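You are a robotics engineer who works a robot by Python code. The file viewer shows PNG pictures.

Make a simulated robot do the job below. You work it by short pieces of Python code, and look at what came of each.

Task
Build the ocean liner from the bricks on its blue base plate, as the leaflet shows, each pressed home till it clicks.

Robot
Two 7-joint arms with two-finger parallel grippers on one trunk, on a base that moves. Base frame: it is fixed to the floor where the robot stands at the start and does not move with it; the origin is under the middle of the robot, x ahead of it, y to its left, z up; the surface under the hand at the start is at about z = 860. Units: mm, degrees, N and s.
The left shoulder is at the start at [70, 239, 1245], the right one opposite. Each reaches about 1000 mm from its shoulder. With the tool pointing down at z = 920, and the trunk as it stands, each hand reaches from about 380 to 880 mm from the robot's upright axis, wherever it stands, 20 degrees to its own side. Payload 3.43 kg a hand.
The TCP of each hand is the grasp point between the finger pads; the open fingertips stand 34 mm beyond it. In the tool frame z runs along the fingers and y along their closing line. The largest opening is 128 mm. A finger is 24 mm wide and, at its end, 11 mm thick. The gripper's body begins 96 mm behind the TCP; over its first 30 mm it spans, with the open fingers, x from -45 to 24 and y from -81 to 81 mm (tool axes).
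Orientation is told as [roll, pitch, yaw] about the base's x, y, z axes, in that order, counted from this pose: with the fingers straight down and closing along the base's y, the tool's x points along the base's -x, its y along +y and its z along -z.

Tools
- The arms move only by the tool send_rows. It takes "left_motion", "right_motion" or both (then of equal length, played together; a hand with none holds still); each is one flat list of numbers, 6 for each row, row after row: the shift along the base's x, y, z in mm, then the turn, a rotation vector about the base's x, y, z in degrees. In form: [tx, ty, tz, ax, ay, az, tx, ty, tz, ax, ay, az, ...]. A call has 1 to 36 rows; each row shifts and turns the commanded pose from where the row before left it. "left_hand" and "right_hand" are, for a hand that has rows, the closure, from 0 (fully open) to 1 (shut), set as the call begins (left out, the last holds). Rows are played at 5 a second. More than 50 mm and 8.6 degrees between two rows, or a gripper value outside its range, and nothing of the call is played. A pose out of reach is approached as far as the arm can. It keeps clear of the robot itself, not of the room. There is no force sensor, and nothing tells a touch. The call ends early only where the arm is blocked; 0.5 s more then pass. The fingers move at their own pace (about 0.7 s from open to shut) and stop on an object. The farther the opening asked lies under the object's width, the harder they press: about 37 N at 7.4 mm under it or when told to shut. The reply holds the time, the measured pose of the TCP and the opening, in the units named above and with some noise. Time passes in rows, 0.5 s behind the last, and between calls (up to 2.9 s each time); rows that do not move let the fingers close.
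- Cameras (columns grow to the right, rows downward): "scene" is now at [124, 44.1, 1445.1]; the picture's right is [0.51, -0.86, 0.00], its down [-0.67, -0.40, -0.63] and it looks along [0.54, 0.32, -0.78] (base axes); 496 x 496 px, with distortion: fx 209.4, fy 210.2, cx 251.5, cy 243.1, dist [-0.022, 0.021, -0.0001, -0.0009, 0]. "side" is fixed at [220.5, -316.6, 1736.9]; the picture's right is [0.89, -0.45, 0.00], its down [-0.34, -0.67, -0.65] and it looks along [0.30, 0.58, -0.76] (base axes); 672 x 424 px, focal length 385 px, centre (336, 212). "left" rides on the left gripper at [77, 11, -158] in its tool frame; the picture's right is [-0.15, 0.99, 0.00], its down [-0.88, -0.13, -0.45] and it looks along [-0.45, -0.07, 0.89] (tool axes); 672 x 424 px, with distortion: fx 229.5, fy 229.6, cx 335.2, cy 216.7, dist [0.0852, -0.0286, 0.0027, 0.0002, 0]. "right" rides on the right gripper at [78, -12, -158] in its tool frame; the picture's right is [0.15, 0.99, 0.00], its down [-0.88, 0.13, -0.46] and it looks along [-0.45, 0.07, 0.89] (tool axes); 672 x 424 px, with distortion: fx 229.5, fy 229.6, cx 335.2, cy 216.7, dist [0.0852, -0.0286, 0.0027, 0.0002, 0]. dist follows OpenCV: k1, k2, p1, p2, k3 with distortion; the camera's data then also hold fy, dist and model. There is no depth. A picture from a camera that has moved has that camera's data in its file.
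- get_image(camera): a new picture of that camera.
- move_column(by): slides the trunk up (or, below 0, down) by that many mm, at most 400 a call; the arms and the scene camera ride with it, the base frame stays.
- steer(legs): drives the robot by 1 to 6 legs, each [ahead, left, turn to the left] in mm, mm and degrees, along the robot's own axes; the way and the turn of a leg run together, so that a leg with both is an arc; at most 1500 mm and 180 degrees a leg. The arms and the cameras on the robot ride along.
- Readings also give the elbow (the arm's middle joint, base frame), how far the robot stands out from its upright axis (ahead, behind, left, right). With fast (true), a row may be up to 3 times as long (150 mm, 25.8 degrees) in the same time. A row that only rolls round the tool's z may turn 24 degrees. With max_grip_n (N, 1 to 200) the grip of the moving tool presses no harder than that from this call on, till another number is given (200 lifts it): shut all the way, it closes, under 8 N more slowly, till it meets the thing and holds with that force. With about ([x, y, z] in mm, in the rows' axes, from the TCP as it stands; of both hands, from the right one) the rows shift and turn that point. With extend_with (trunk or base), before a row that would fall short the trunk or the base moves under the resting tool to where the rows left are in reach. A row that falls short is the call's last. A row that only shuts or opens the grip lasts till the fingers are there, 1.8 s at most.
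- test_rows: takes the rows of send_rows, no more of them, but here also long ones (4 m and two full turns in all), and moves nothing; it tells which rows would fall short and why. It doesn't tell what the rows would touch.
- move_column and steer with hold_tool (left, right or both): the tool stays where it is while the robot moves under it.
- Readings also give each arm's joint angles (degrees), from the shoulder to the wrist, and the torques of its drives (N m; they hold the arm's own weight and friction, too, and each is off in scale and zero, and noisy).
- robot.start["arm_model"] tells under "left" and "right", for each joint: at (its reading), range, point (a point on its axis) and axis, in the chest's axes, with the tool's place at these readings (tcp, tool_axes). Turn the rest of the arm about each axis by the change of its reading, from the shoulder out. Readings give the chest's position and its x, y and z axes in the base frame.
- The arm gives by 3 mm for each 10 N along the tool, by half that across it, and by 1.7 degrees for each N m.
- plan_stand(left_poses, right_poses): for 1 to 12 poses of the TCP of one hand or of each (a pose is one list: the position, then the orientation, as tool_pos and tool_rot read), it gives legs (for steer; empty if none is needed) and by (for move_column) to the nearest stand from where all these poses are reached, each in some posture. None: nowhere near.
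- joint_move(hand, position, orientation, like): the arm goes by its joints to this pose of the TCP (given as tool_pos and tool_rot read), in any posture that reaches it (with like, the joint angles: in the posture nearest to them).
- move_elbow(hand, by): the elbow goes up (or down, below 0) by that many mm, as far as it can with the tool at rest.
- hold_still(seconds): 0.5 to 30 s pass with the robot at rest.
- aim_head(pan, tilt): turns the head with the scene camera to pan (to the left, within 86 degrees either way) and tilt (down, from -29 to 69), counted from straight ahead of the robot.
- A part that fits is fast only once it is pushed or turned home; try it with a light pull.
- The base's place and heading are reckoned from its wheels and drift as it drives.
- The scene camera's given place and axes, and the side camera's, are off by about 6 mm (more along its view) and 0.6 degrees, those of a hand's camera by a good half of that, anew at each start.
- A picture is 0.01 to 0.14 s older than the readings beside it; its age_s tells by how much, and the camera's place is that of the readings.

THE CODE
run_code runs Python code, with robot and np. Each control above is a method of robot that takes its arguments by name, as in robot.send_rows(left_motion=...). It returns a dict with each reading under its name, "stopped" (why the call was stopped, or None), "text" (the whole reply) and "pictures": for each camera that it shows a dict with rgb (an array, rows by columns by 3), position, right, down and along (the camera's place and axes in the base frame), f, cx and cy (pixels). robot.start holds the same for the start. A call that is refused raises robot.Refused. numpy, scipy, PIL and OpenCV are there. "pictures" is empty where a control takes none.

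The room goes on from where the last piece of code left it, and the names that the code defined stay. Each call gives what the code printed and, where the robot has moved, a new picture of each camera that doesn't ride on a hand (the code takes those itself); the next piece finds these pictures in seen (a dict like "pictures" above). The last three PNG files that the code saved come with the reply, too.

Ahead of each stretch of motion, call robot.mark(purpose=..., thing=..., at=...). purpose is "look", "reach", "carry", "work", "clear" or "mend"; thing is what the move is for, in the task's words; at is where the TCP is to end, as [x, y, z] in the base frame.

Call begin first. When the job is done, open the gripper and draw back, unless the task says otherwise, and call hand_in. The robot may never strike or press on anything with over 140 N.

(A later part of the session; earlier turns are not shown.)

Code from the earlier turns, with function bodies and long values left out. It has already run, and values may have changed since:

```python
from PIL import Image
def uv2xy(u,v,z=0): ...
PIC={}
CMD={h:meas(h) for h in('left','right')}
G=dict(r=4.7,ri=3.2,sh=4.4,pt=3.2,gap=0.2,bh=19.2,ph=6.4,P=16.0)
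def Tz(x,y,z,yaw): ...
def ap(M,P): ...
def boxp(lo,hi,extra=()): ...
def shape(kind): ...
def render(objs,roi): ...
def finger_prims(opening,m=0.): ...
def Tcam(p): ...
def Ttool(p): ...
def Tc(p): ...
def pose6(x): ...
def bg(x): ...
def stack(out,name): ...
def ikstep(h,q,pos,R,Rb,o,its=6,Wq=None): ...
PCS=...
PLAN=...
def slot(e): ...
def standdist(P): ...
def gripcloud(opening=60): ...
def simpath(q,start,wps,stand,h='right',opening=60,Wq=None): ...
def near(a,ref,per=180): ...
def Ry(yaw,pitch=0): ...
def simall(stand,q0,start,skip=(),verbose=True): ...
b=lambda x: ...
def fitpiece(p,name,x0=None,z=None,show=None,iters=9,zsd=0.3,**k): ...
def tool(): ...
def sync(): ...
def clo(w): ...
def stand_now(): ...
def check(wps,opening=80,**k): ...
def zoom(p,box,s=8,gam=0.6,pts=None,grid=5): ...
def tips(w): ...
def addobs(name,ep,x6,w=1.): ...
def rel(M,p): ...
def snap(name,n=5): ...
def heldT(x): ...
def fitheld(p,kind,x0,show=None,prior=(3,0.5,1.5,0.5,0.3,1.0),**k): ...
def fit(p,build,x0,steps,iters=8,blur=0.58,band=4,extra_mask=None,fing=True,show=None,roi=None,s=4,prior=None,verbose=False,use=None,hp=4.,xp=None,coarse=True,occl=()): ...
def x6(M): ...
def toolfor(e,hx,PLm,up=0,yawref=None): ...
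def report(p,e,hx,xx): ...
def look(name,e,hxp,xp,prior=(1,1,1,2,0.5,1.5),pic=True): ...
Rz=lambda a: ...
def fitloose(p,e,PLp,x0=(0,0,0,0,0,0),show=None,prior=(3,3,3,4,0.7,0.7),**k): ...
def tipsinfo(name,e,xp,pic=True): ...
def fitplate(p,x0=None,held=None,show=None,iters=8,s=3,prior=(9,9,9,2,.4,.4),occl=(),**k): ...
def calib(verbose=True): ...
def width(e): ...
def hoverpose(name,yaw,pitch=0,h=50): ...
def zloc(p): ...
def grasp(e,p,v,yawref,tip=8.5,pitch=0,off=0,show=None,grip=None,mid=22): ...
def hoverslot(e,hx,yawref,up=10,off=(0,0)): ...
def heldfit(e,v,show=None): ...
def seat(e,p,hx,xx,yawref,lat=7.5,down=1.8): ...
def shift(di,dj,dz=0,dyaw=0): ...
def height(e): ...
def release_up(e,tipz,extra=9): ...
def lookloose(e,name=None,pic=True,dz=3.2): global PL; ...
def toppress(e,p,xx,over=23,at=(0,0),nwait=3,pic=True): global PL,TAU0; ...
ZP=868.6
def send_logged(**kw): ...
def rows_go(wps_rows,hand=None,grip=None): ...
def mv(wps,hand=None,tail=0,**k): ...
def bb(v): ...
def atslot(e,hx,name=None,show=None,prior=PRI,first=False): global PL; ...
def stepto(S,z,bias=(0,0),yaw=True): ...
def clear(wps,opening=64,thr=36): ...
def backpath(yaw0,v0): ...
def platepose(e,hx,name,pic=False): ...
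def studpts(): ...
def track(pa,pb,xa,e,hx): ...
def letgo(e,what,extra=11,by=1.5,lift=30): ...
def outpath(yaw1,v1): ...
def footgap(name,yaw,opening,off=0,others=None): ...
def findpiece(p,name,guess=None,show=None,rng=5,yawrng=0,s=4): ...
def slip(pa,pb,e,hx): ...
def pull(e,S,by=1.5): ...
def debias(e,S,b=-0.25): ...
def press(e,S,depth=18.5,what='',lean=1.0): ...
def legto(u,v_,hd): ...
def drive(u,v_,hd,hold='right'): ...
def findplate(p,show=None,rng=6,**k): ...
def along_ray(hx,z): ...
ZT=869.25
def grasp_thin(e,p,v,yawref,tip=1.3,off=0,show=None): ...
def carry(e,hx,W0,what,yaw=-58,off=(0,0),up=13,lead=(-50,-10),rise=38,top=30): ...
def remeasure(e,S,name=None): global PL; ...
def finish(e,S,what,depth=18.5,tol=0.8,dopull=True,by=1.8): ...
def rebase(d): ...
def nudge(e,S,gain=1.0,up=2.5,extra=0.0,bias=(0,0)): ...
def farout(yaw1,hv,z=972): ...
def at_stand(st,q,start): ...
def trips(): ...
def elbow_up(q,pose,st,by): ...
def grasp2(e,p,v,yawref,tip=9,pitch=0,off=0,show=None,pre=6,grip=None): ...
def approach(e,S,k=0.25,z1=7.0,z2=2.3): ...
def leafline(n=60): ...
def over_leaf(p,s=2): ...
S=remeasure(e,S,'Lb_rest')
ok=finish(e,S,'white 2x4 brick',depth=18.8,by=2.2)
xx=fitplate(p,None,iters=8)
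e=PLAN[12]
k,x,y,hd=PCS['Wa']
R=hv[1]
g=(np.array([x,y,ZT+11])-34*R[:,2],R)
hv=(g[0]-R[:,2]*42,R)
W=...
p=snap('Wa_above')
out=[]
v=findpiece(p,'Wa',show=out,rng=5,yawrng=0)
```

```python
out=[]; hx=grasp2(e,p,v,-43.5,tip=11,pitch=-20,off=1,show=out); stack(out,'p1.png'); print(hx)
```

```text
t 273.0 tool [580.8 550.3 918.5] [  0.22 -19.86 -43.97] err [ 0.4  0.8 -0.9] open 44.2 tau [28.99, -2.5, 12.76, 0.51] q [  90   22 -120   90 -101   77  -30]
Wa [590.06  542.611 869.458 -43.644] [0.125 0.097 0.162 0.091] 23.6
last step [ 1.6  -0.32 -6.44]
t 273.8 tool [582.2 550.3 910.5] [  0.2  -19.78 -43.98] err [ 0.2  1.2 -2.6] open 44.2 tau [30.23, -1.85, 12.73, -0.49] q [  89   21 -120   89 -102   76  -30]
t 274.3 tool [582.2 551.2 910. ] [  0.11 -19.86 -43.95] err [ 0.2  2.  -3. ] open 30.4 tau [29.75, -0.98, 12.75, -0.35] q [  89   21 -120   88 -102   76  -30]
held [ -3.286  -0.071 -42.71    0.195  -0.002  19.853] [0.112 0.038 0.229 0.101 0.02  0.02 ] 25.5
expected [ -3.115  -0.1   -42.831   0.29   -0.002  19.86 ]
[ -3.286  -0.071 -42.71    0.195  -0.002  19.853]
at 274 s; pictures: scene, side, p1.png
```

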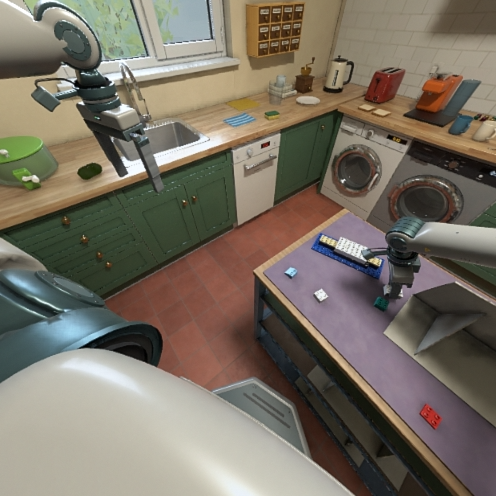

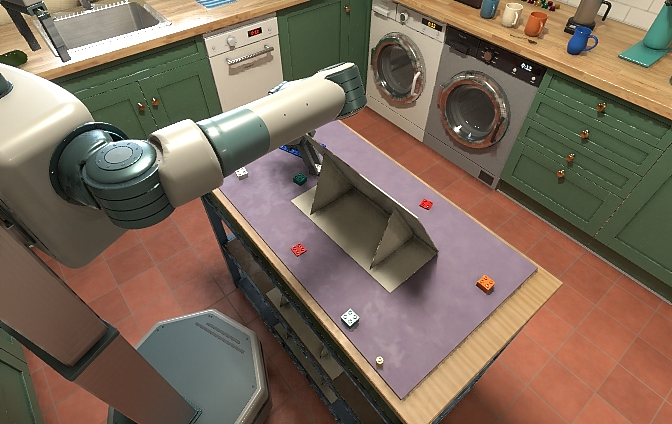

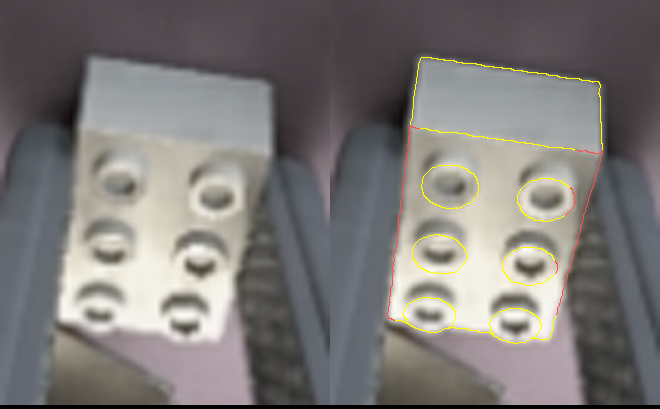

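```python
hx=along_ray(hx,-42.85); c=CMD['right']; R=c[1]
W0=[(c[0]-R[:,2]*48,R),(c[0]-R[:,2]*72+uv2xy(0,25,0),Ry(-47,-20))]
S=carry(e,hx,W0,'white 2x3 brick',yaw=-58,off=(0,0),up=13.5,lead=(-10,-30),rise=2,top=18)
```

```text
tight: [(695, 397, 913, -44, 19, [-45.0, -52.0, -96.0]), (691, 403, 933, -44, 19, [-45.0, -66.0, -96.0]), (684, 420, 965, -45, 28, [-45.0, -81.0, -96.0])]
sim [  88.   -1. -114.   50.  -88.   87.  -35.] {'err': np.float64(0.0), 'grip': 19, 'arm': 30, 'jm': (22, 2), 'n': 7, 'elb': array([ 567.,  339., 1294.])}
7 rows: every row is in reach
t 276.3 tool [581.9 710.3 966.3] [ -0.06 -19.88 -59.01] err [ 0.9  1.2 -2.7] open 30.4 tau [33.51, -2.55, 8.81, -1.88] q [  87   -1 -113   49  -89   87  -36]
   elbow [ 560.  337. 1292.]
held [ -3.241  -0.067 -42.765   0.127  -0.001  19.846] [0.063 0.033 0.126 0.091 0.02  0.02 ] 25.6
plate [565.13  733.683 869.735 121.328   0.09   -0.138] 24.3
piece against its seat: dx,dy,dz,yaw,roll,pitch [-0.01 -1.9  10.53 -0.21 -0.03 -0.16]
   along i, j, up: [-0.01 -1.9  10.53] yaw -0.21 tool height 51.86
at 276 s; pictures: scene, side, p1.png
```

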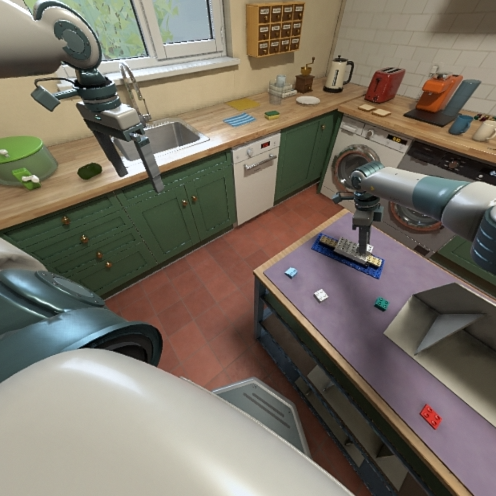

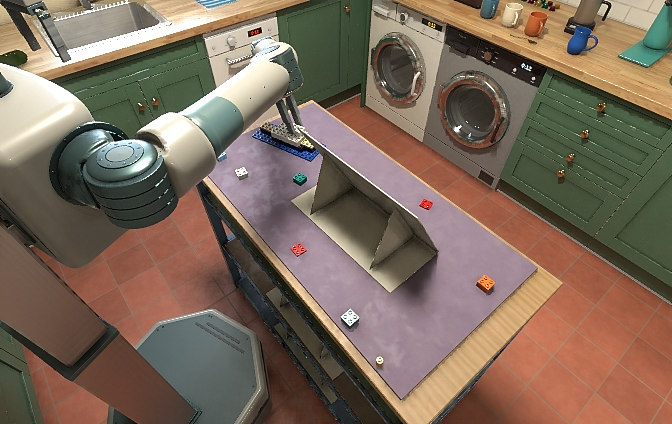

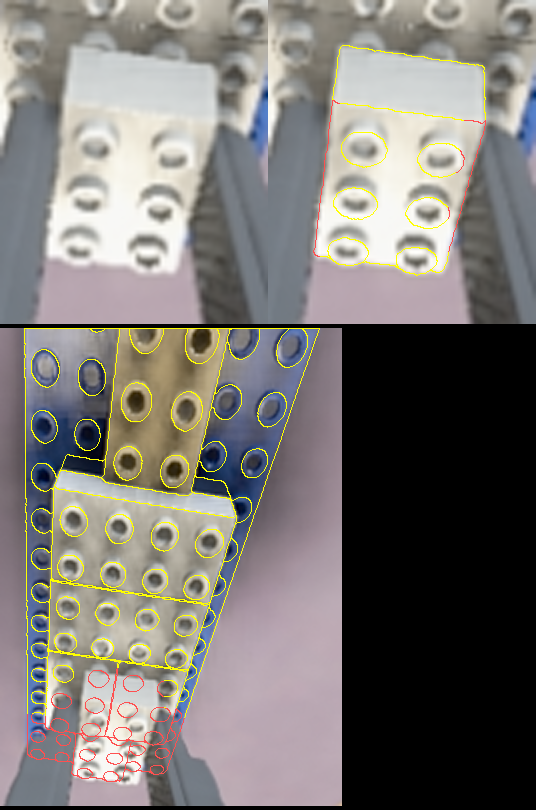

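```python
S=debias(e,S,0.0); print(S['d']); S=approach(e,S,k=0.1,z1=6.8)
```

```text
[-0.01  -1.99  10.525]
t 277.0 tool [580.2 708.9 964.6] [ -0.02 -20.04 -58.96] err [ 0.8  0.7 -0.7] open 30.4 tau [33.58, -3.26, 10.55, -2.65] q [  87   -1 -113   50  -89   87  -35]
plate [566.373 732.619 870.923 121.321   0.117   0.053] 25.1
plate [566.404 732.592 870.987 121.34    0.094  -0.016] 25.0
   along i, j, up: [0.96 0.64 7.48] yaw -0.16 tool height 48.8
t 277.6 tool [580.7 710.8 959.6] [ -0.11 -20.03 -58.97] err [ 0.2  3.1 -0.5] open 30.4 tau [31.12, -2.4, 7.94, -1.07] q [  87   -1 -113   49  -89   86  -36]
plate [565.527 734.958 870.329 121.328   0.17    0.066] 24.5
plate [565.51  734.997 870.178 121.316   0.149   0.044] 24.4
   along i, j, up: [-0.19 -0.18  3.23] yaw -0.17 tool height 44.56
at 278 s; pictures: scene, side, p1.png
```

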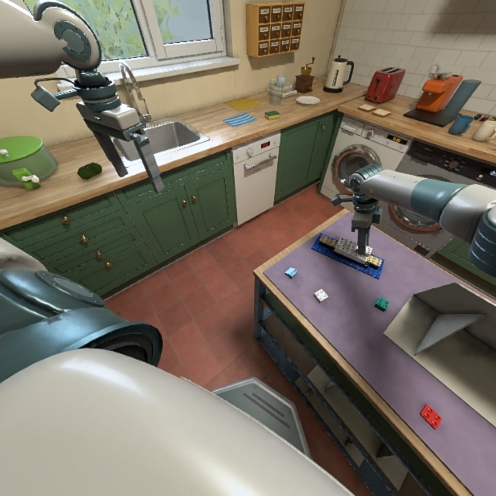

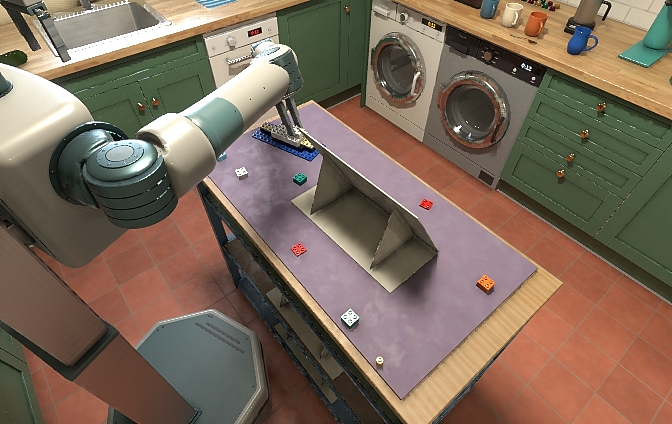

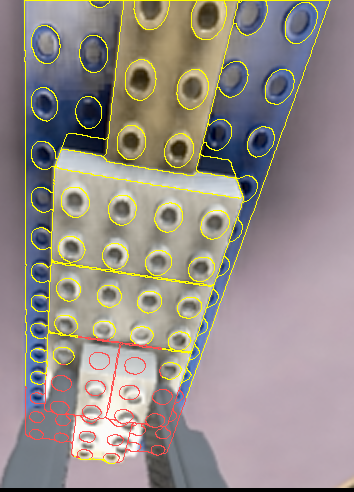

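```python
ok=finish(e,S,'white 2x3 brick',depth=17.0,by=2.0); print(ok)
```

```text
t 278.6 tool [578.5 710.5 954.8] [  0.28 -20.27 -58.9 ] err [-1.8  2.7 11.7] open 30.4 tau [12.46, -3.84, 3.69, -0.38] q [  86   -2 -113   47  -90   86  -37]
   track n 39 move [ 0.    0.09 -3.33 -0.24  0.31  0.05] rms px 0.26
   piece moved in the picture by [-0.01  0.03] px (1 mm of slip is 0.45 px down)
>>> dropped 3.33 now [-0.19 -0.09 -0.1 ] force about 33
t 279.7 tool [579.  710.4 958.7] [  0.01 -20.13 -58.93] err [-1.3  2.6 -2.6] open 30.4 tau [34.09, -1.52, 10.51, -2.28] q [  87   -1 -113   50  -90   87  -35]
   track n 39 move [-0.02  0.04 -3.38 -0.14  0.17  0.07] rms px 0.26
   piece moved in the picture by [0.01 0.  ] px (1 mm of slip is 0.45 px down)
>>> pull: hand rose by 3.9 and against the plate by -0.05
True
at 280 s; pictures: scene, side, p1.png
```

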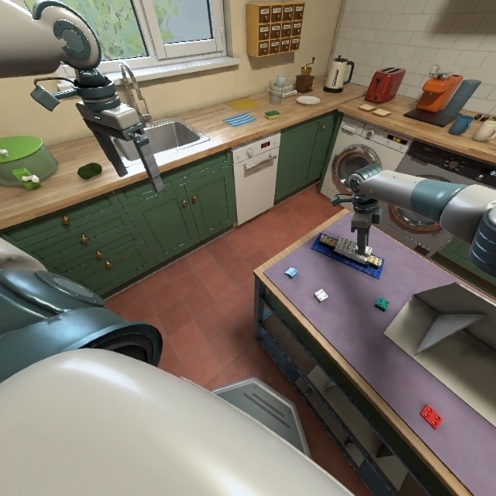

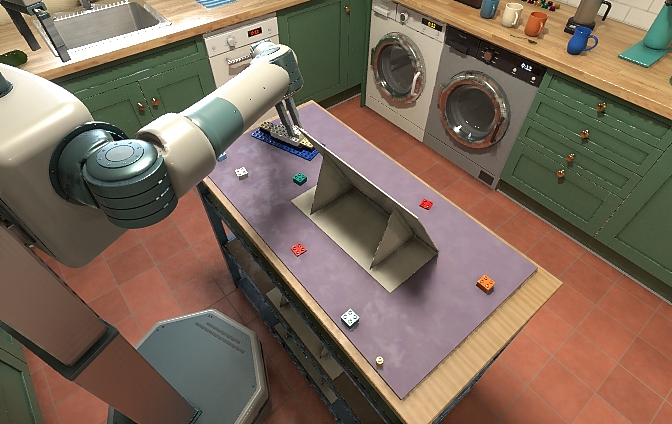

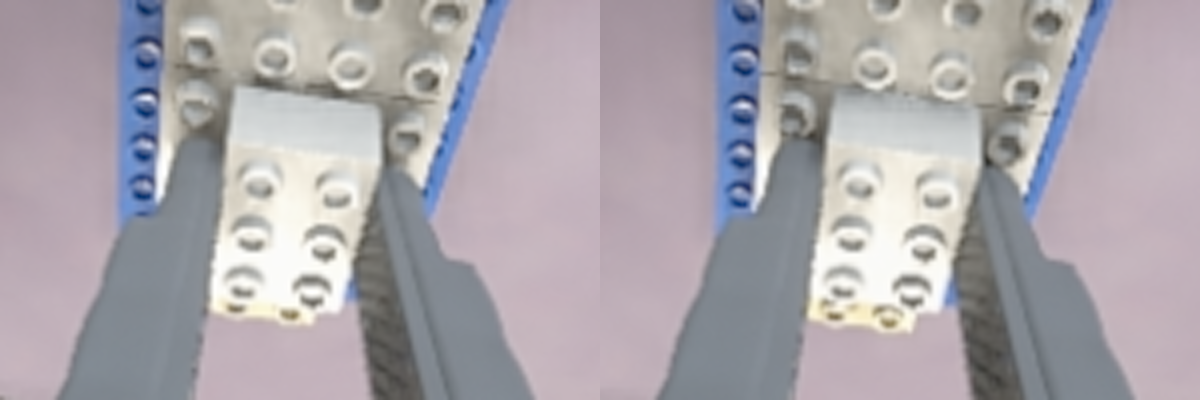

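```python
letgo(e,'white 2x3 brick',extra=12,by=1.6,lift=32)
e=PLAN[13]; c=CMD['right']
hv=hoverpose('W2',-87,h=50)
W=[(uv2xy(650,548,996),Ry(-68,-13)),(hv[0]+uv2xy(35,0,18),Ry(-84,-2)),hv]
clear(W,44); r=check(W+[hoverpose('W2',-87,h=9)],44); assert 'every row' in r['text']
robot.mark(purpose='reach',thing='white 2x2 brick',at=list(np.round(hv[0]-[0,0,41])))
mv(W,tail=1)
p=snap('W2_above'); out=[]
v=findpiece(p,'W2',show=out,rng=5,yawrng=0); findpiece(p,'S',guess=(327,757,107),show=out,rng=2.5); stack(out,'p1.png'); Image.fromarray(p['rgb']).save('p2.png')
```

```text
t 280.2 tool [579.9 711.1 956.9] [ -0.02 -20.2  -59.03] err [-0.4  3.3 -1.9] open 30.4 tau [33.24, -3.78, 9.67, -2.37] q [  86   -2 -113   49  -90   86  -36]
t 281.6 tool [581.4 710.6 988.9] [  0.16 -19.67 -59.04] err [ 1.2  2.9 -1.9] open 43.6 tau [33.34, -1.48, 9.3, -1.92] q [  89    0 -112   52  -88   88  -35]
tight: []
sim [  85.   14. -111.  104. -101.   70.   34.] {'err': np.float64(0.0), 'grip': 137, 'arm': 39, 'jm': (23, 2), 'n': 8, 'elb': array([ 598.,  233., 1270.])}
8 rows: every row is in reach
t 283.4 tool [365.7 639.2 952.8] [ -0.02   0.11 -86.84] err [ 1.6  2.2 -0.4] open 43.6 tau [25.91, -0.1, 14.2, 0.82] q [  88   14 -110  106  -98   71   34]
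   elbow [ 599.  230. 1303.]
W2 [364.046 636.807 869.768   2.658] [0.053 0.133 0.357 0.199] 25.3 moved [-0.1 -0.2 -0.2]
S [325.91  756.556 870.41  107.78 ] [0.028 0.046 0.202 0.099] 18.3 moved [-1.1 -0.4  0.8]
at 283 s; pictures: scene, side, p1.png, p2.png
```

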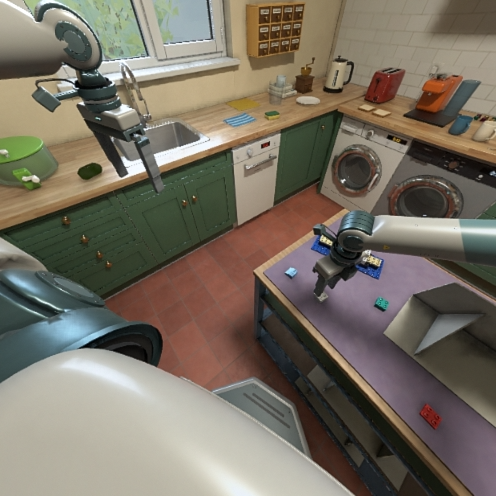

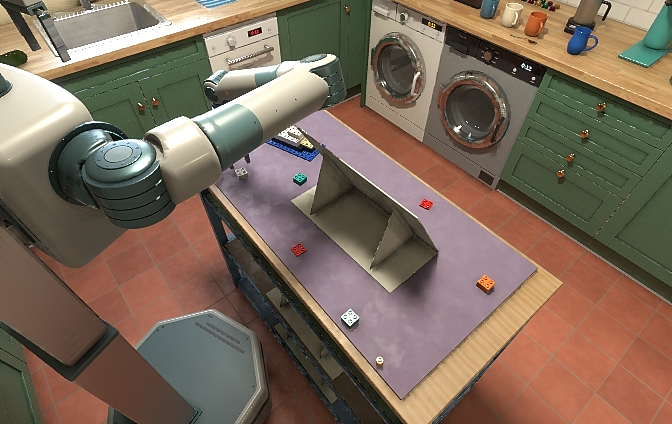

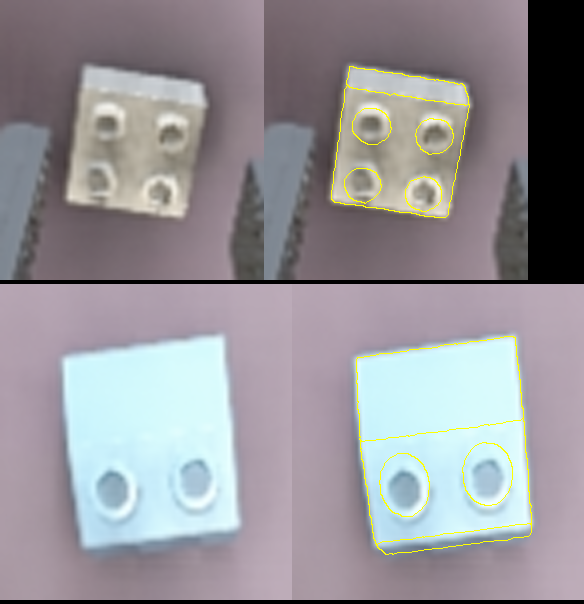

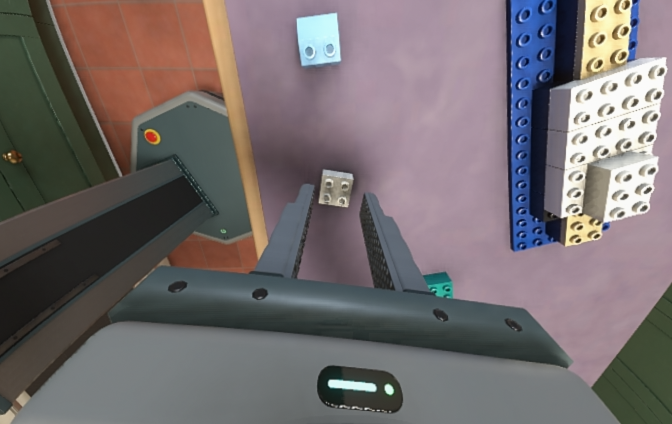

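```python
out=[]; hx=grasp(e,p,v,-87,tip=9.5,show=out); stack(out,'p1.png'); print(hx)
```

```text
t 284.6 tool [360.9 636.8 912. ] [ -0.17   0.02 -87.45] err [-1.6  2.1 -1.6] open 43.6 tau [26.55, -1.86, 13.55, 1.45] q [  85   13 -112  104 -101   68   35]
t 285.1 tool [360.4 636.3 912. ] [ -0.18  -0.04 -87.56] err [-2.1  1.7 -1.7] open 30.5 tau [27.74, -2.21, 12.48, 1.49] q [  85   13 -112  104 -101   68   35]
held [ -0.676  -0.015 -42.651  90.158   0.044  -0.181] [0.132 0.074 0.323 0.23  0.02  0.02 ] 25.4
expected [ -0.345  -0.1   -43.065  90.218   0.043  -0.182]
[ -0.676  -0.015 -42.651  90.158   0.044  -0.181]
at 285 s; pictures: scene, side, p1.png
```

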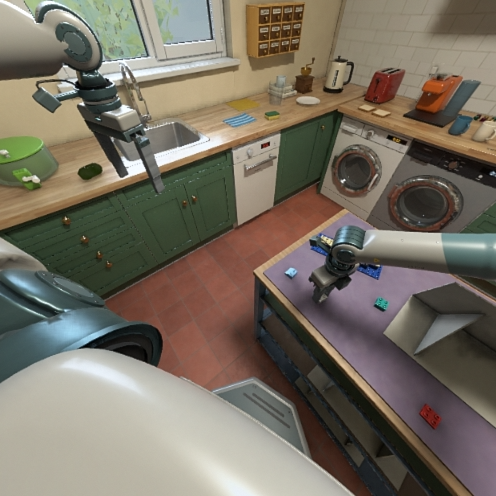

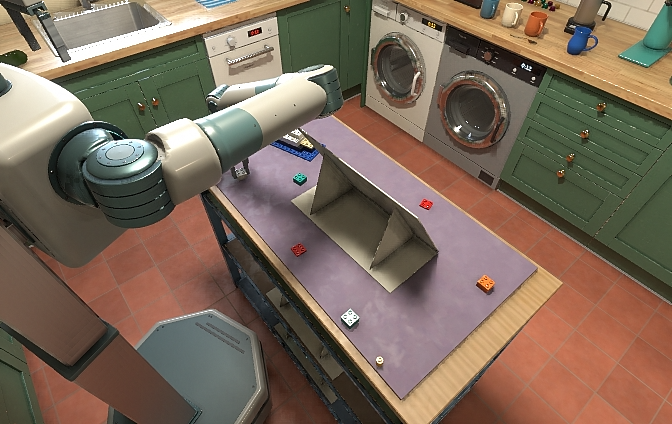

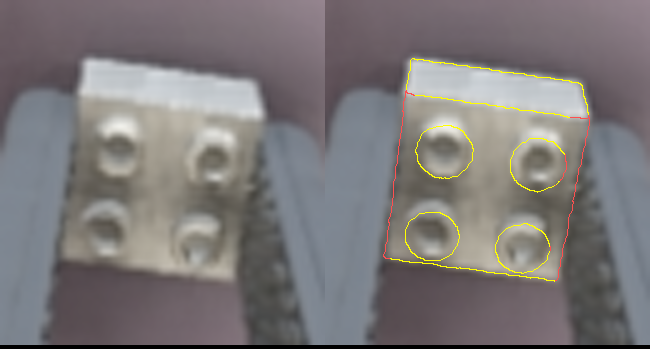

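```python
hx=along_ray(hx,-43.0)
W0=[(uv2xy(570,560,988),Ry(-78))]
S=carry(e,hx,W0,'white 2x2 brick',yaw=-58,off=(5,0),up=14,lead=(-40,-2),rise=34,top=20)
```

```text
tight: []
sim [  87.    7. -106.   58.  -84.   75.  -36.] {'err': np.float64(0.0), 'grip': 141, 'arm': 45, 'jm': (30, 2), 'n': 8, 'elb': array([ 588.,  288., 1291.])}
8 rows: every row is in reach
t 287.3 tool [563.9 740.7 969.7] [ -0.22  -0.06 -58.8 ] err [ 0.2  1.3 -1.4] open 30.5 tau [33.39, -0.97, 11.85, -1.09] q [  86    6 -104   57  -86   76  -37]
   elbow [ 583.  288. 1291.]
held [ -0.523   0.048 -42.977  90.349   0.044  -0.181] [0.082 0.087 0.147 0.276 0.02  0.02 ] 30.1
plate [564.332 733.581 869.236 121.408   0.073  -0.062] 26.1
piece against its seat: dx,dy,dz,yaw,roll,pitch [ 6.87 -3.2  12.71  0.05 -0.08 -0.04]
   along i, j, up: [ 6.87 -3.2  12.71] yaw 0.05 tool height 55.7
at 287 s; pictures: scene, side, p1.png
```

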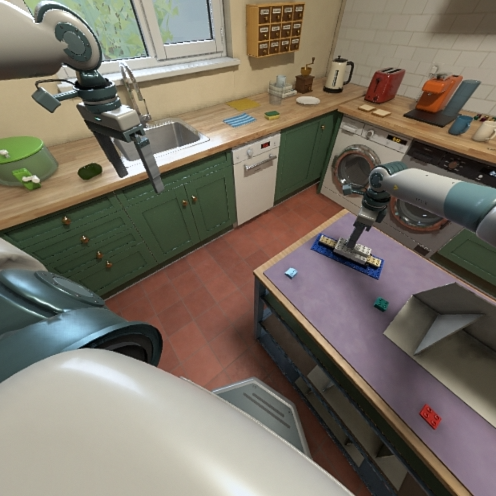

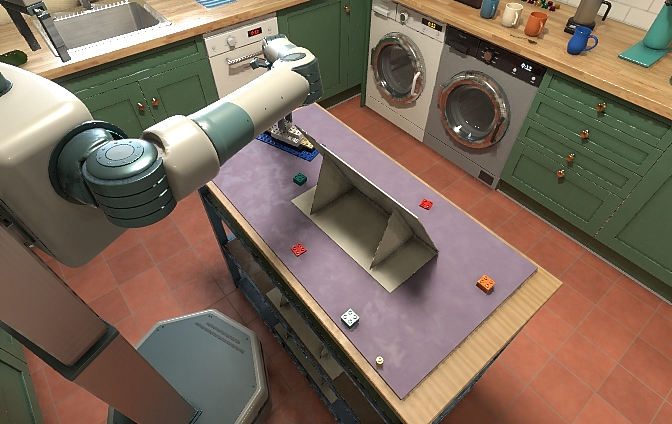

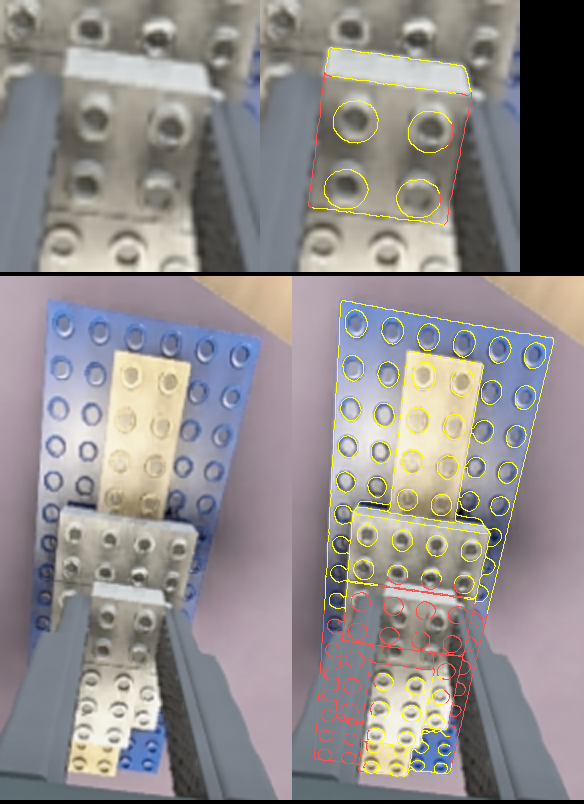

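```python
S=debias(e,S,0.0); print(S['d']); S=approach(e,S,k=0.2)
```

```text
[ 6.868 -3.201 12.709]
t 288.2 tool [564.9 736.6 963.7] [ -0.07  -0.24 -58.94] err [ 0.4  3.2 -1.7] open 30.5 tau [32.46, -2.2, 11.69, -0.6] q [  86    7 -104   58  -86   75  -36]
plate [564.408 734.655 868.927 121.368  -0.021   0.137] 27.8
plate [564.409 734.664 868.937 121.37   -0.032   0.128] 27.8
   along i, j, up: [ 1.63 -1.44  6.99] yaw -0.06 tool height 49.98
t 288.8 tool [563.9 733.2 960.6] [ -0.07  -0.06 -58.88] err [-0.2  1.9 -0.1] open 30.5 tau [30.03, -2.26, 10.66, -1.2] q [  85    7 -104   59  -86   75  -36]
plate [563.527 733.655 869.34  121.416   0.003   0.014] 26.8
plate [563.53  733.657 869.318 121.416   0.012   0.029] 26.8
   along i, j, up: [-0.14 -0.04  3.46] yaw -0.05 tool height 46.45
at 289 s; pictures: scene, side, p1.png
```

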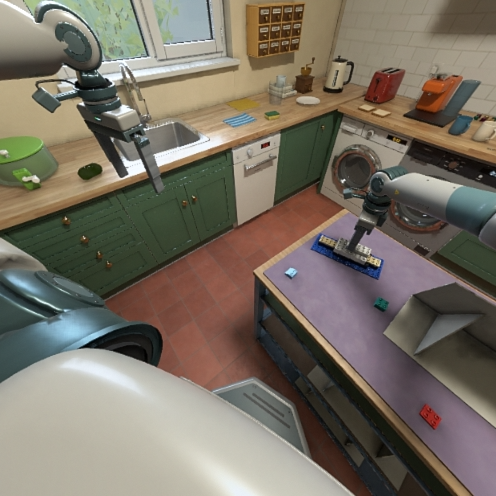

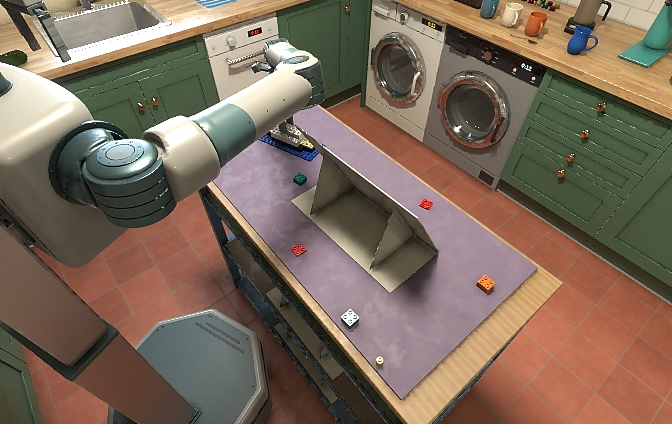

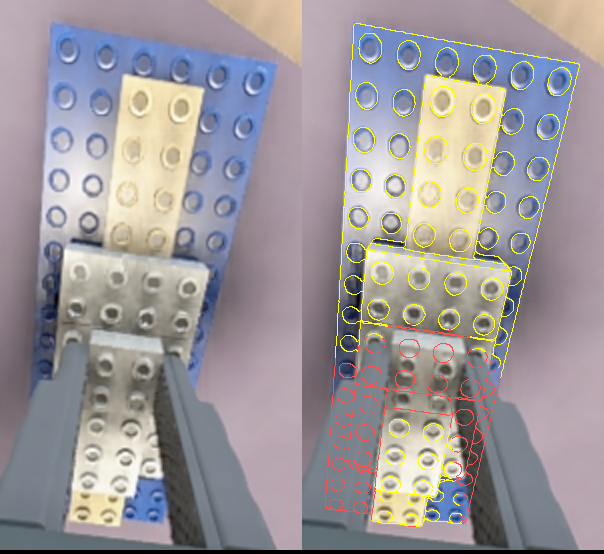

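```python
ok=finish(e,S,'white 2x2 brick',depth=16.5,by=1.8); print(ok)
```

```text
t 289.7 tool [564.7 733.  956.7] [ -0.01  -0.04 -58.94] err [ 0.7  1.6 12.5] open 30.5 tau [14.46, -3.03, 0.65, 0.8] q [  85    7 -104   57  -86   75  -37]
   track n 52 move [ 0.02  0.01 -3.37 -0.09 -0.06  0.  ] rms px 0.17
   piece moved in the picture by [ 0.01 -0.06] px (1 mm of slip is 0.45 px down)
>>> dropped 3.37 now [-0.11 -0.03  0.09] force about 28
t 290.9 tool [564.7 734.  957.5] [ -0.25  -0.2  -58.97] err [ 0.7  2.7 -4.2] open 30.5 tau [34.66, -0.83, 12.69, 0.45] q [  85    7 -104   59  -86   75  -36]
   track n 52 move [-0.02  0.01 -3.32  0.01 -0.1  -0.  ] rms px 0.15
   piece moved in the picture by [-0.03 -0.  ] px (1 mm of slip is 0.45 px down)
>>> pull: hand rose by 0.9 and against the plate by 0.05
True
at 291 s; pictures: scene, side, p1.png
```

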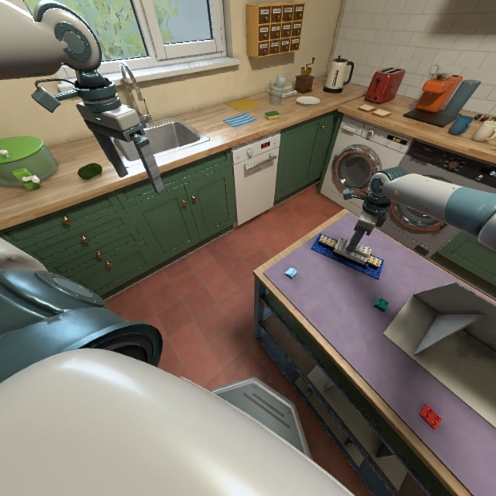

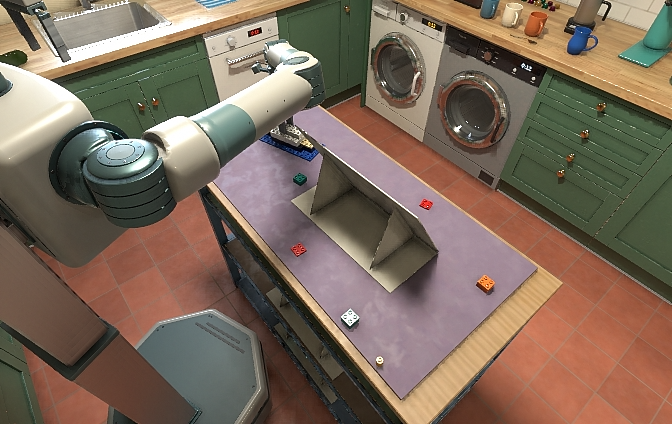

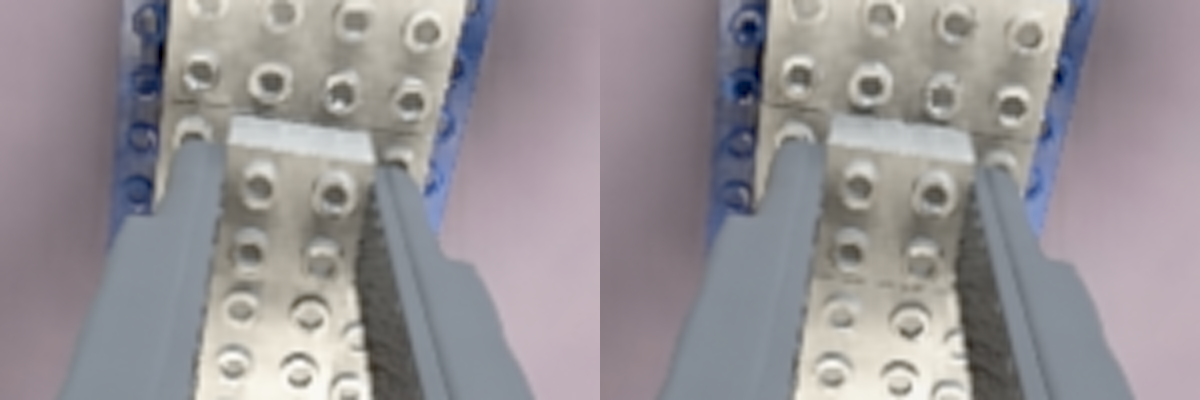

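```python
letgo(e,'white 2x2 brick',extra=12,by=1.5,lift=32)
e=PLAN[14]; c=CMD['right']
hv=hoverpose('S',-72.2,h=50)
W=[(uv2xy(630,612,996),Ry(-62)),(hv[0]+uv2xy(35,-10,18),Ry(-70)),hv]
clear(W,44); r=check(W+[hoverpose('S',-72.2,h=8)],44); assert 'every row' in r['text']
robot.mark(purpose='reach',thing='light-blue slope',at=list(np.round(hv[0]-[0,0,42])))
mv(W,tail=1)
p=snap('S_above'); out=[]
v=findpiece(p,'S',show=out,rng=2.5,yawrng=0); stack(out,'p1.png'); Image.fromarray(p['rgb']).save('p2.png')
```

```text
t 291.5 tool [563.9 734.7 956.7] [ -0.12  -0.16 -58.93] err [-0.1  3.4 -2.6] open 30.5 tau [33.04, -2.61, 11.94, -0.82] q [  85    7 -104   59  -86   75  -36]
t 292.9 tool [561.4 732.5 988.2] [ -0.19  -0.06 -58.98] err [-2.6  1.2 -3.1] open 43.5 tau [32.71, -1.28, 11.5, -0.55] q [  88    8 -104   61  -85   77  -35]
tight: []
sim [  83.   -2. -109.   83.  -95.   71.   13.] {'err': np.float64(0.0), 'grip': 170, 'arm': 72, 'jm': (21, 2), 'n': 8, 'elb': array([ 559.,  347., 1262.])}
8 rows: every row is in reach
t 294.7 tool [325.  758.3 950.3] [  0.04  -0.06 -72.33] err [-0.9  1.7 -3. ] open 43.5 tau [26.46, -0.87, 13.57, 0.13] q [  88   -2 -108   86  -91   72   14]
   elbow [ 561.  342. 1296.]
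S [325.333 756.49  868.977 107.499] [0.057 0.116 0.293 0.147] 19.6 moved [-0.6 -0.1 -0.3]
at 295 s; pictures: scene, side, p1.png, p2.png
```

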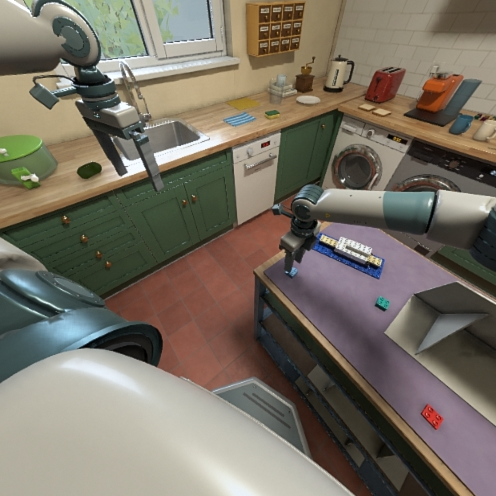

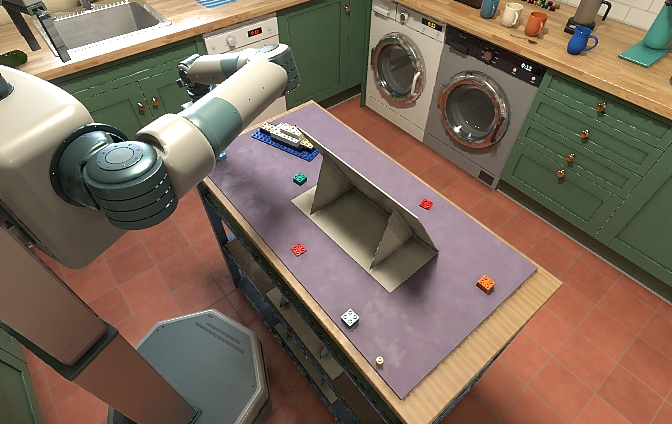

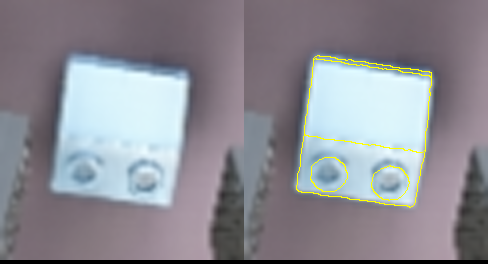

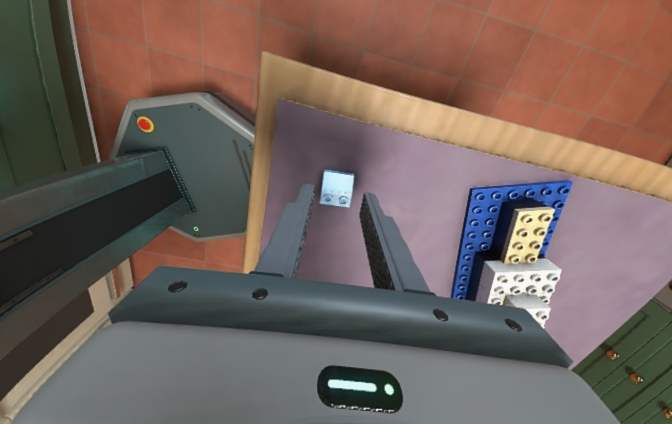

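```python
out=[]; hx=grasp(e,p,v,-72,tip=7.5,off=0,show=out); stack(out,'p1.png'); print(hx)
```

```text
t 296.1 tool [326.4 756.4 910.3] [  0.1   -0.06 -72.15] err [ 0.2  1.7 -3.1] open 43.5 tau [28.04, -3.14, 12.44, 0.08] q [  84   -2 -110   83  -94   70   13]
t 296.6 tool [326.2 754.8 912.1] [  0.01  -0.1  -72.46] err [-0.   0.  -1.3] open 30.6 tau [28.95, -3.3, 13.42, 1.02] q [  84   -2 -110   83  -94   70   14]
held [ -0.126   0.184 -42.305 180.495   0.005  -0.102] [0.164 0.071 0.335 0.218 0.02  0.02 ] 24.8
expected [ -1.983  -0.1   -42.599 179.96    0.005  -0.102]
[ -0.126   0.184 -42.305 180.495   0.005  -0.102]
at 297 s; pictures: scene, side, p1.png
```

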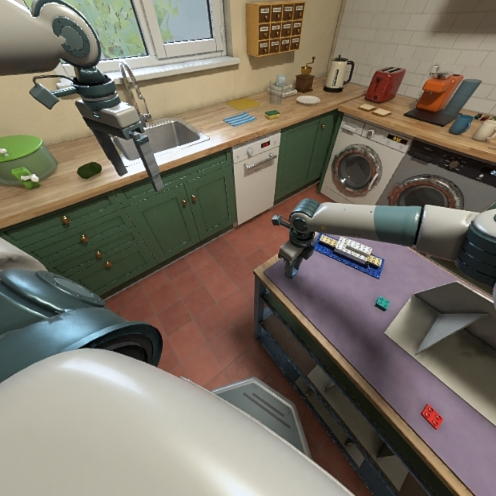

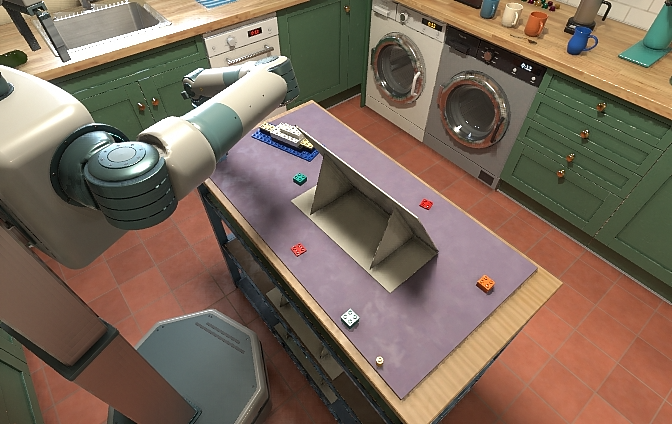

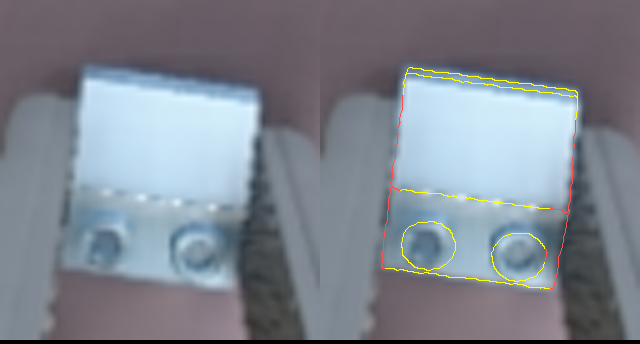

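```python
q=PIC['S_held']; out=[]
for lip in (3.4,4.8,5.6,6.4,7.5):
    G['lip']=lip; h=fitheld(q,PCS['S'][0],hx,prior=(3,0.3,0.5,2,0.02,0.02),show=out if lip in(4.8,6.4) else None,s=5,iters=8,coarse=False)
    v_=findpiece(PIC['W2_above'],'S',guess=(325.9,756.5,107.8),rng=0)
stack(out,'p1.png')
```

```text
held [ -0.171   0.165 -42.203 180.669   0.005  -0.102] [0.166 0.071 0.337 0.208 0.02  0.02 ] 24.9
S [326.12  756.022 871.849 108.067] [0.028 0.041 0.201 0.104] 16.4 moved [ 0.2 -0.5  0.3]
held [ -0.193   0.163 -42.122 180.513   0.005  -0.103] [0.134 0.061 0.284 0.198 0.02  0.02 ] 21.6
S [326.175 755.857 871.596 107.938] [0.024 0.032 0.172 0.083] 13.8 moved [ 0.3 -0.6  0.1]
held [ -0.208   0.15  -42.118 180.546   0.005  -0.103] [0.12  0.058 0.258 0.2   0.02  0.02 ] 20.4
S [326.196 755.798 871.342 107.856] [0.022 0.029 0.156 0.077] 12.7 moved [ 0.3 -0.7  0.1]
held [ -0.222   0.128 -42.117 180.622   0.005  -0.103] [0.112 0.057 0.249 0.189 0.02  0.02 ] 19.5
S [326.184 755.754 870.807 107.778] [0.02  0.027 0.144 0.069] 11.6 moved [ 0.3 -0.7 -0. ]
held [ -0.365   0.03  -41.997 180.372   0.005  -0.101] [0.1   0.053 0.246 0.173 0.02  0.02 ] 19.1
S [326.13  755.757 869.924 107.682] [0.019 0.025 0.138 0.064] 11.3 moved [ 0.2 -0.7 -0.1]
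at 297 s; pictures: p1.png
```

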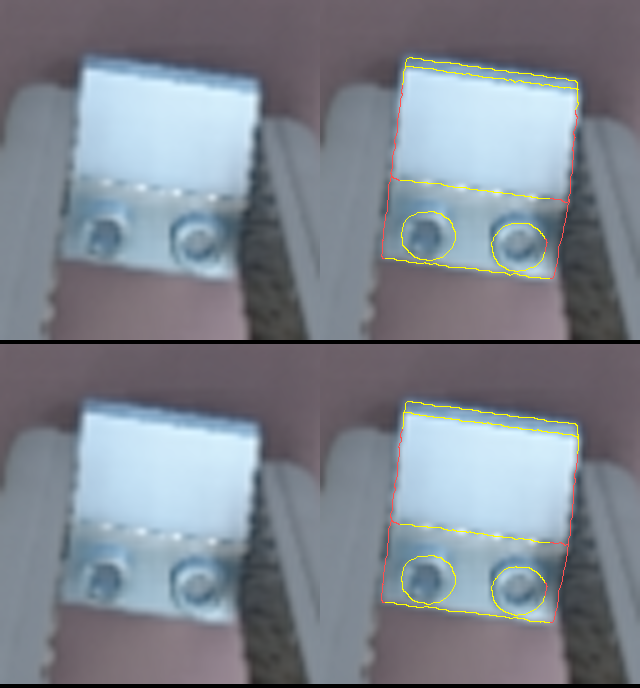

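```python
G['lip']=7.2
hx=fitheld(q,PCS['S'][0],hx,prior=(3,0.3,0.5,2,0.02,0.02),iters=8,coarse=False); hx=along_ray(hx,-42.45); hx[3]=180.25
W0=[(uv2xy(560,645,988),Ry(-67))]
S=carry(e,hx,W0,'light-blue slope',yaw=-58,off=(4,0),up=14,lead=(-40,8),rise=34,top=20)
```

```text
held [ -0.274   0.039 -42.141 180.418   0.005  -0.102] [0.103 0.055 0.248 0.183 0.02  0.02 ] 19.2
tight: []
sim [  86.    3. -105.   54.  -84.   76.  -36.] {'err': np.float64(0.0), 'grip': 204, 'arm': 76, 'jm': (21, 2), 'n': 8, 'elb': array([ 576.,  315., 1285.])}
8 rows: every row is in reach
t 298.8 tool [547.6 766.6 968.8] [  0.03  -0.03 -58.7 ] err [ 2.3  1.9 -1.8] open 30.6 tau [32.48, -2.75, 11.01, -0.72] q [  86    2 -104   53  -85   76  -37]
   elbow [ 572.  315. 1289.]
held [ -0.193  -0.113 -42.481 179.974   0.005  -0.101] [0.091 0.143 0.146 0.344 0.02  0.02 ] 30.4
plate [564.491 732.851 870.013 121.311  -0.155   0.328] 23.9
piece against its seat: dx,dy,dz,yaw,roll,pitch [ 5.48 -3.28 11.68  0.1   0.13 -0.4 ]
   along i, j, up: [ 5.48 -3.28 11.68] yaw 0.1 tool height 54.15
at 299 s; pictures: scene, side, p1.png
```

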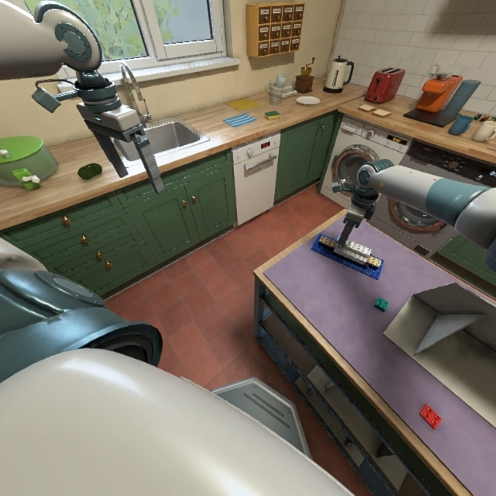

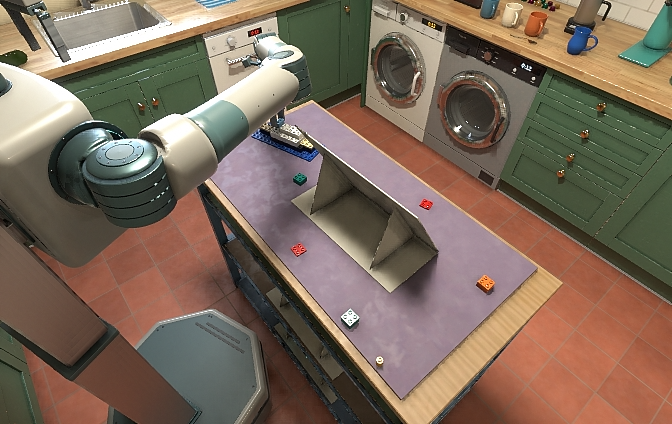

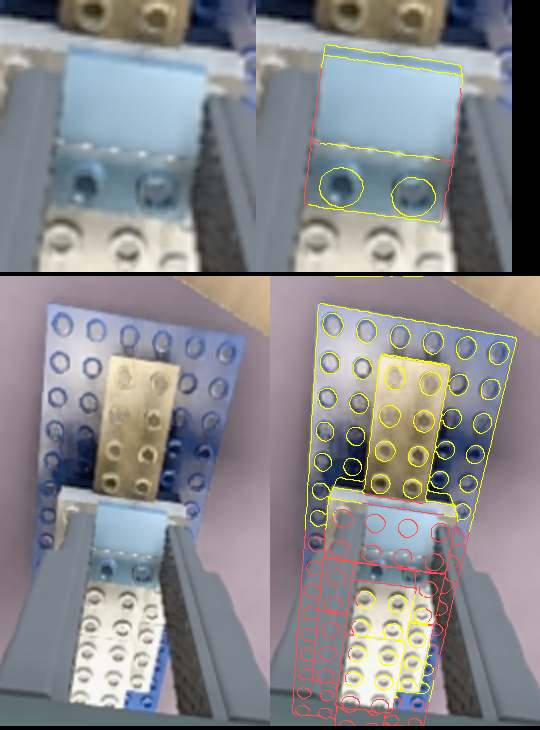

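```python
S=debias(e,S,0.0); print(S['d']); S=approach(e,S,k=0.2)
```

```text
[ 5.478 -3.332 11.681]
t 299.6 tool [545.  762.4 964. ] [  0.    -0.07 -58.73] err [-0.3  2.7 -1.9] open 30.6 tau [32.22, -1.9, 12.23, -1.18] q [  86    3 -104   55  -85   75  -36]
plate [563.143 734.377 869.491 121.398  -0.077   0.204] 23.7
plate [563.136 734.383 869.498 121.404  -0.072   0.199] 23.7
   along i, j, up: [1.31 0.82 7.35] yaw -0.02 tool height 49.82
t 300.4 tool [548.2 760.4 958.7] [  0.02  -0.09 -58.71] err [ 1.6  1.4 -2.1] open 30.6 tau [30.52, -2.28, 10.33, -0.22] q [  85    3 -105   55  -86   75  -36]
plate [564.819 733.354 868.943 121.418  -0.113   0.208] 24.5
plate [564.799 733.348 868.958 121.411  -0.106   0.202] 24.5
   along i, j, up: [-0.35 -0.1   2.61] yaw -0.01 tool height 45.08
at 300 s; pictures: scene, side, p1.png
```

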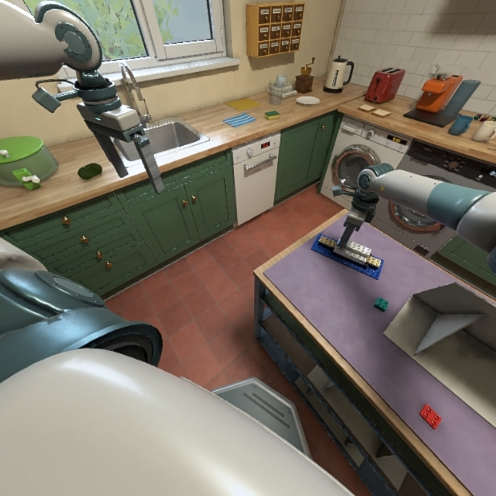

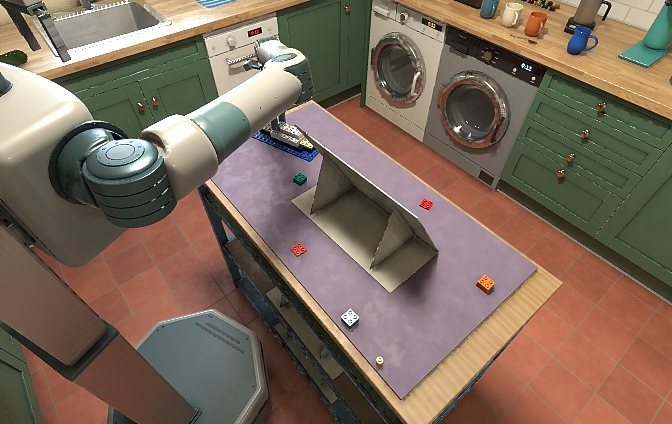

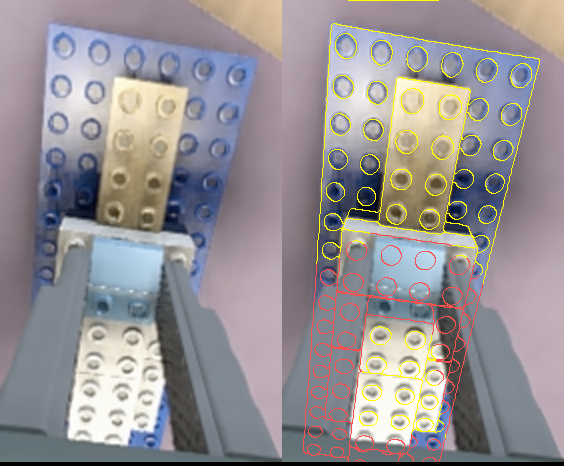

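```python
S['d']=np.array([-0.05,-0.1,3.4])
ok=finish(e,S,'light-blue slope',depth=16.5,by=1.8); print(ok)
```

```text
t 301.4 tool [546.9 760.5 955.7] [  0.1   -0.12 -58.7 ] err [ 0.4  1.5 11.4] open 30.6 tau [16.15, -5.18, 3.11, 2.14] q [  84    3 -105   53  -86   75  -37]
   track n 41 move [ 0.05  0.   -3.33  0.02  0.06 -0.01] rms px 0.14
   piece moved in the picture by [0.05 0.3 ] px (1 mm of slip is 0.45 px down)
>>> dropped 3.33 now [ 0.   -0.1   0.07] force about 26
False
at 301 s; pictures: scene, side, p1.png
```

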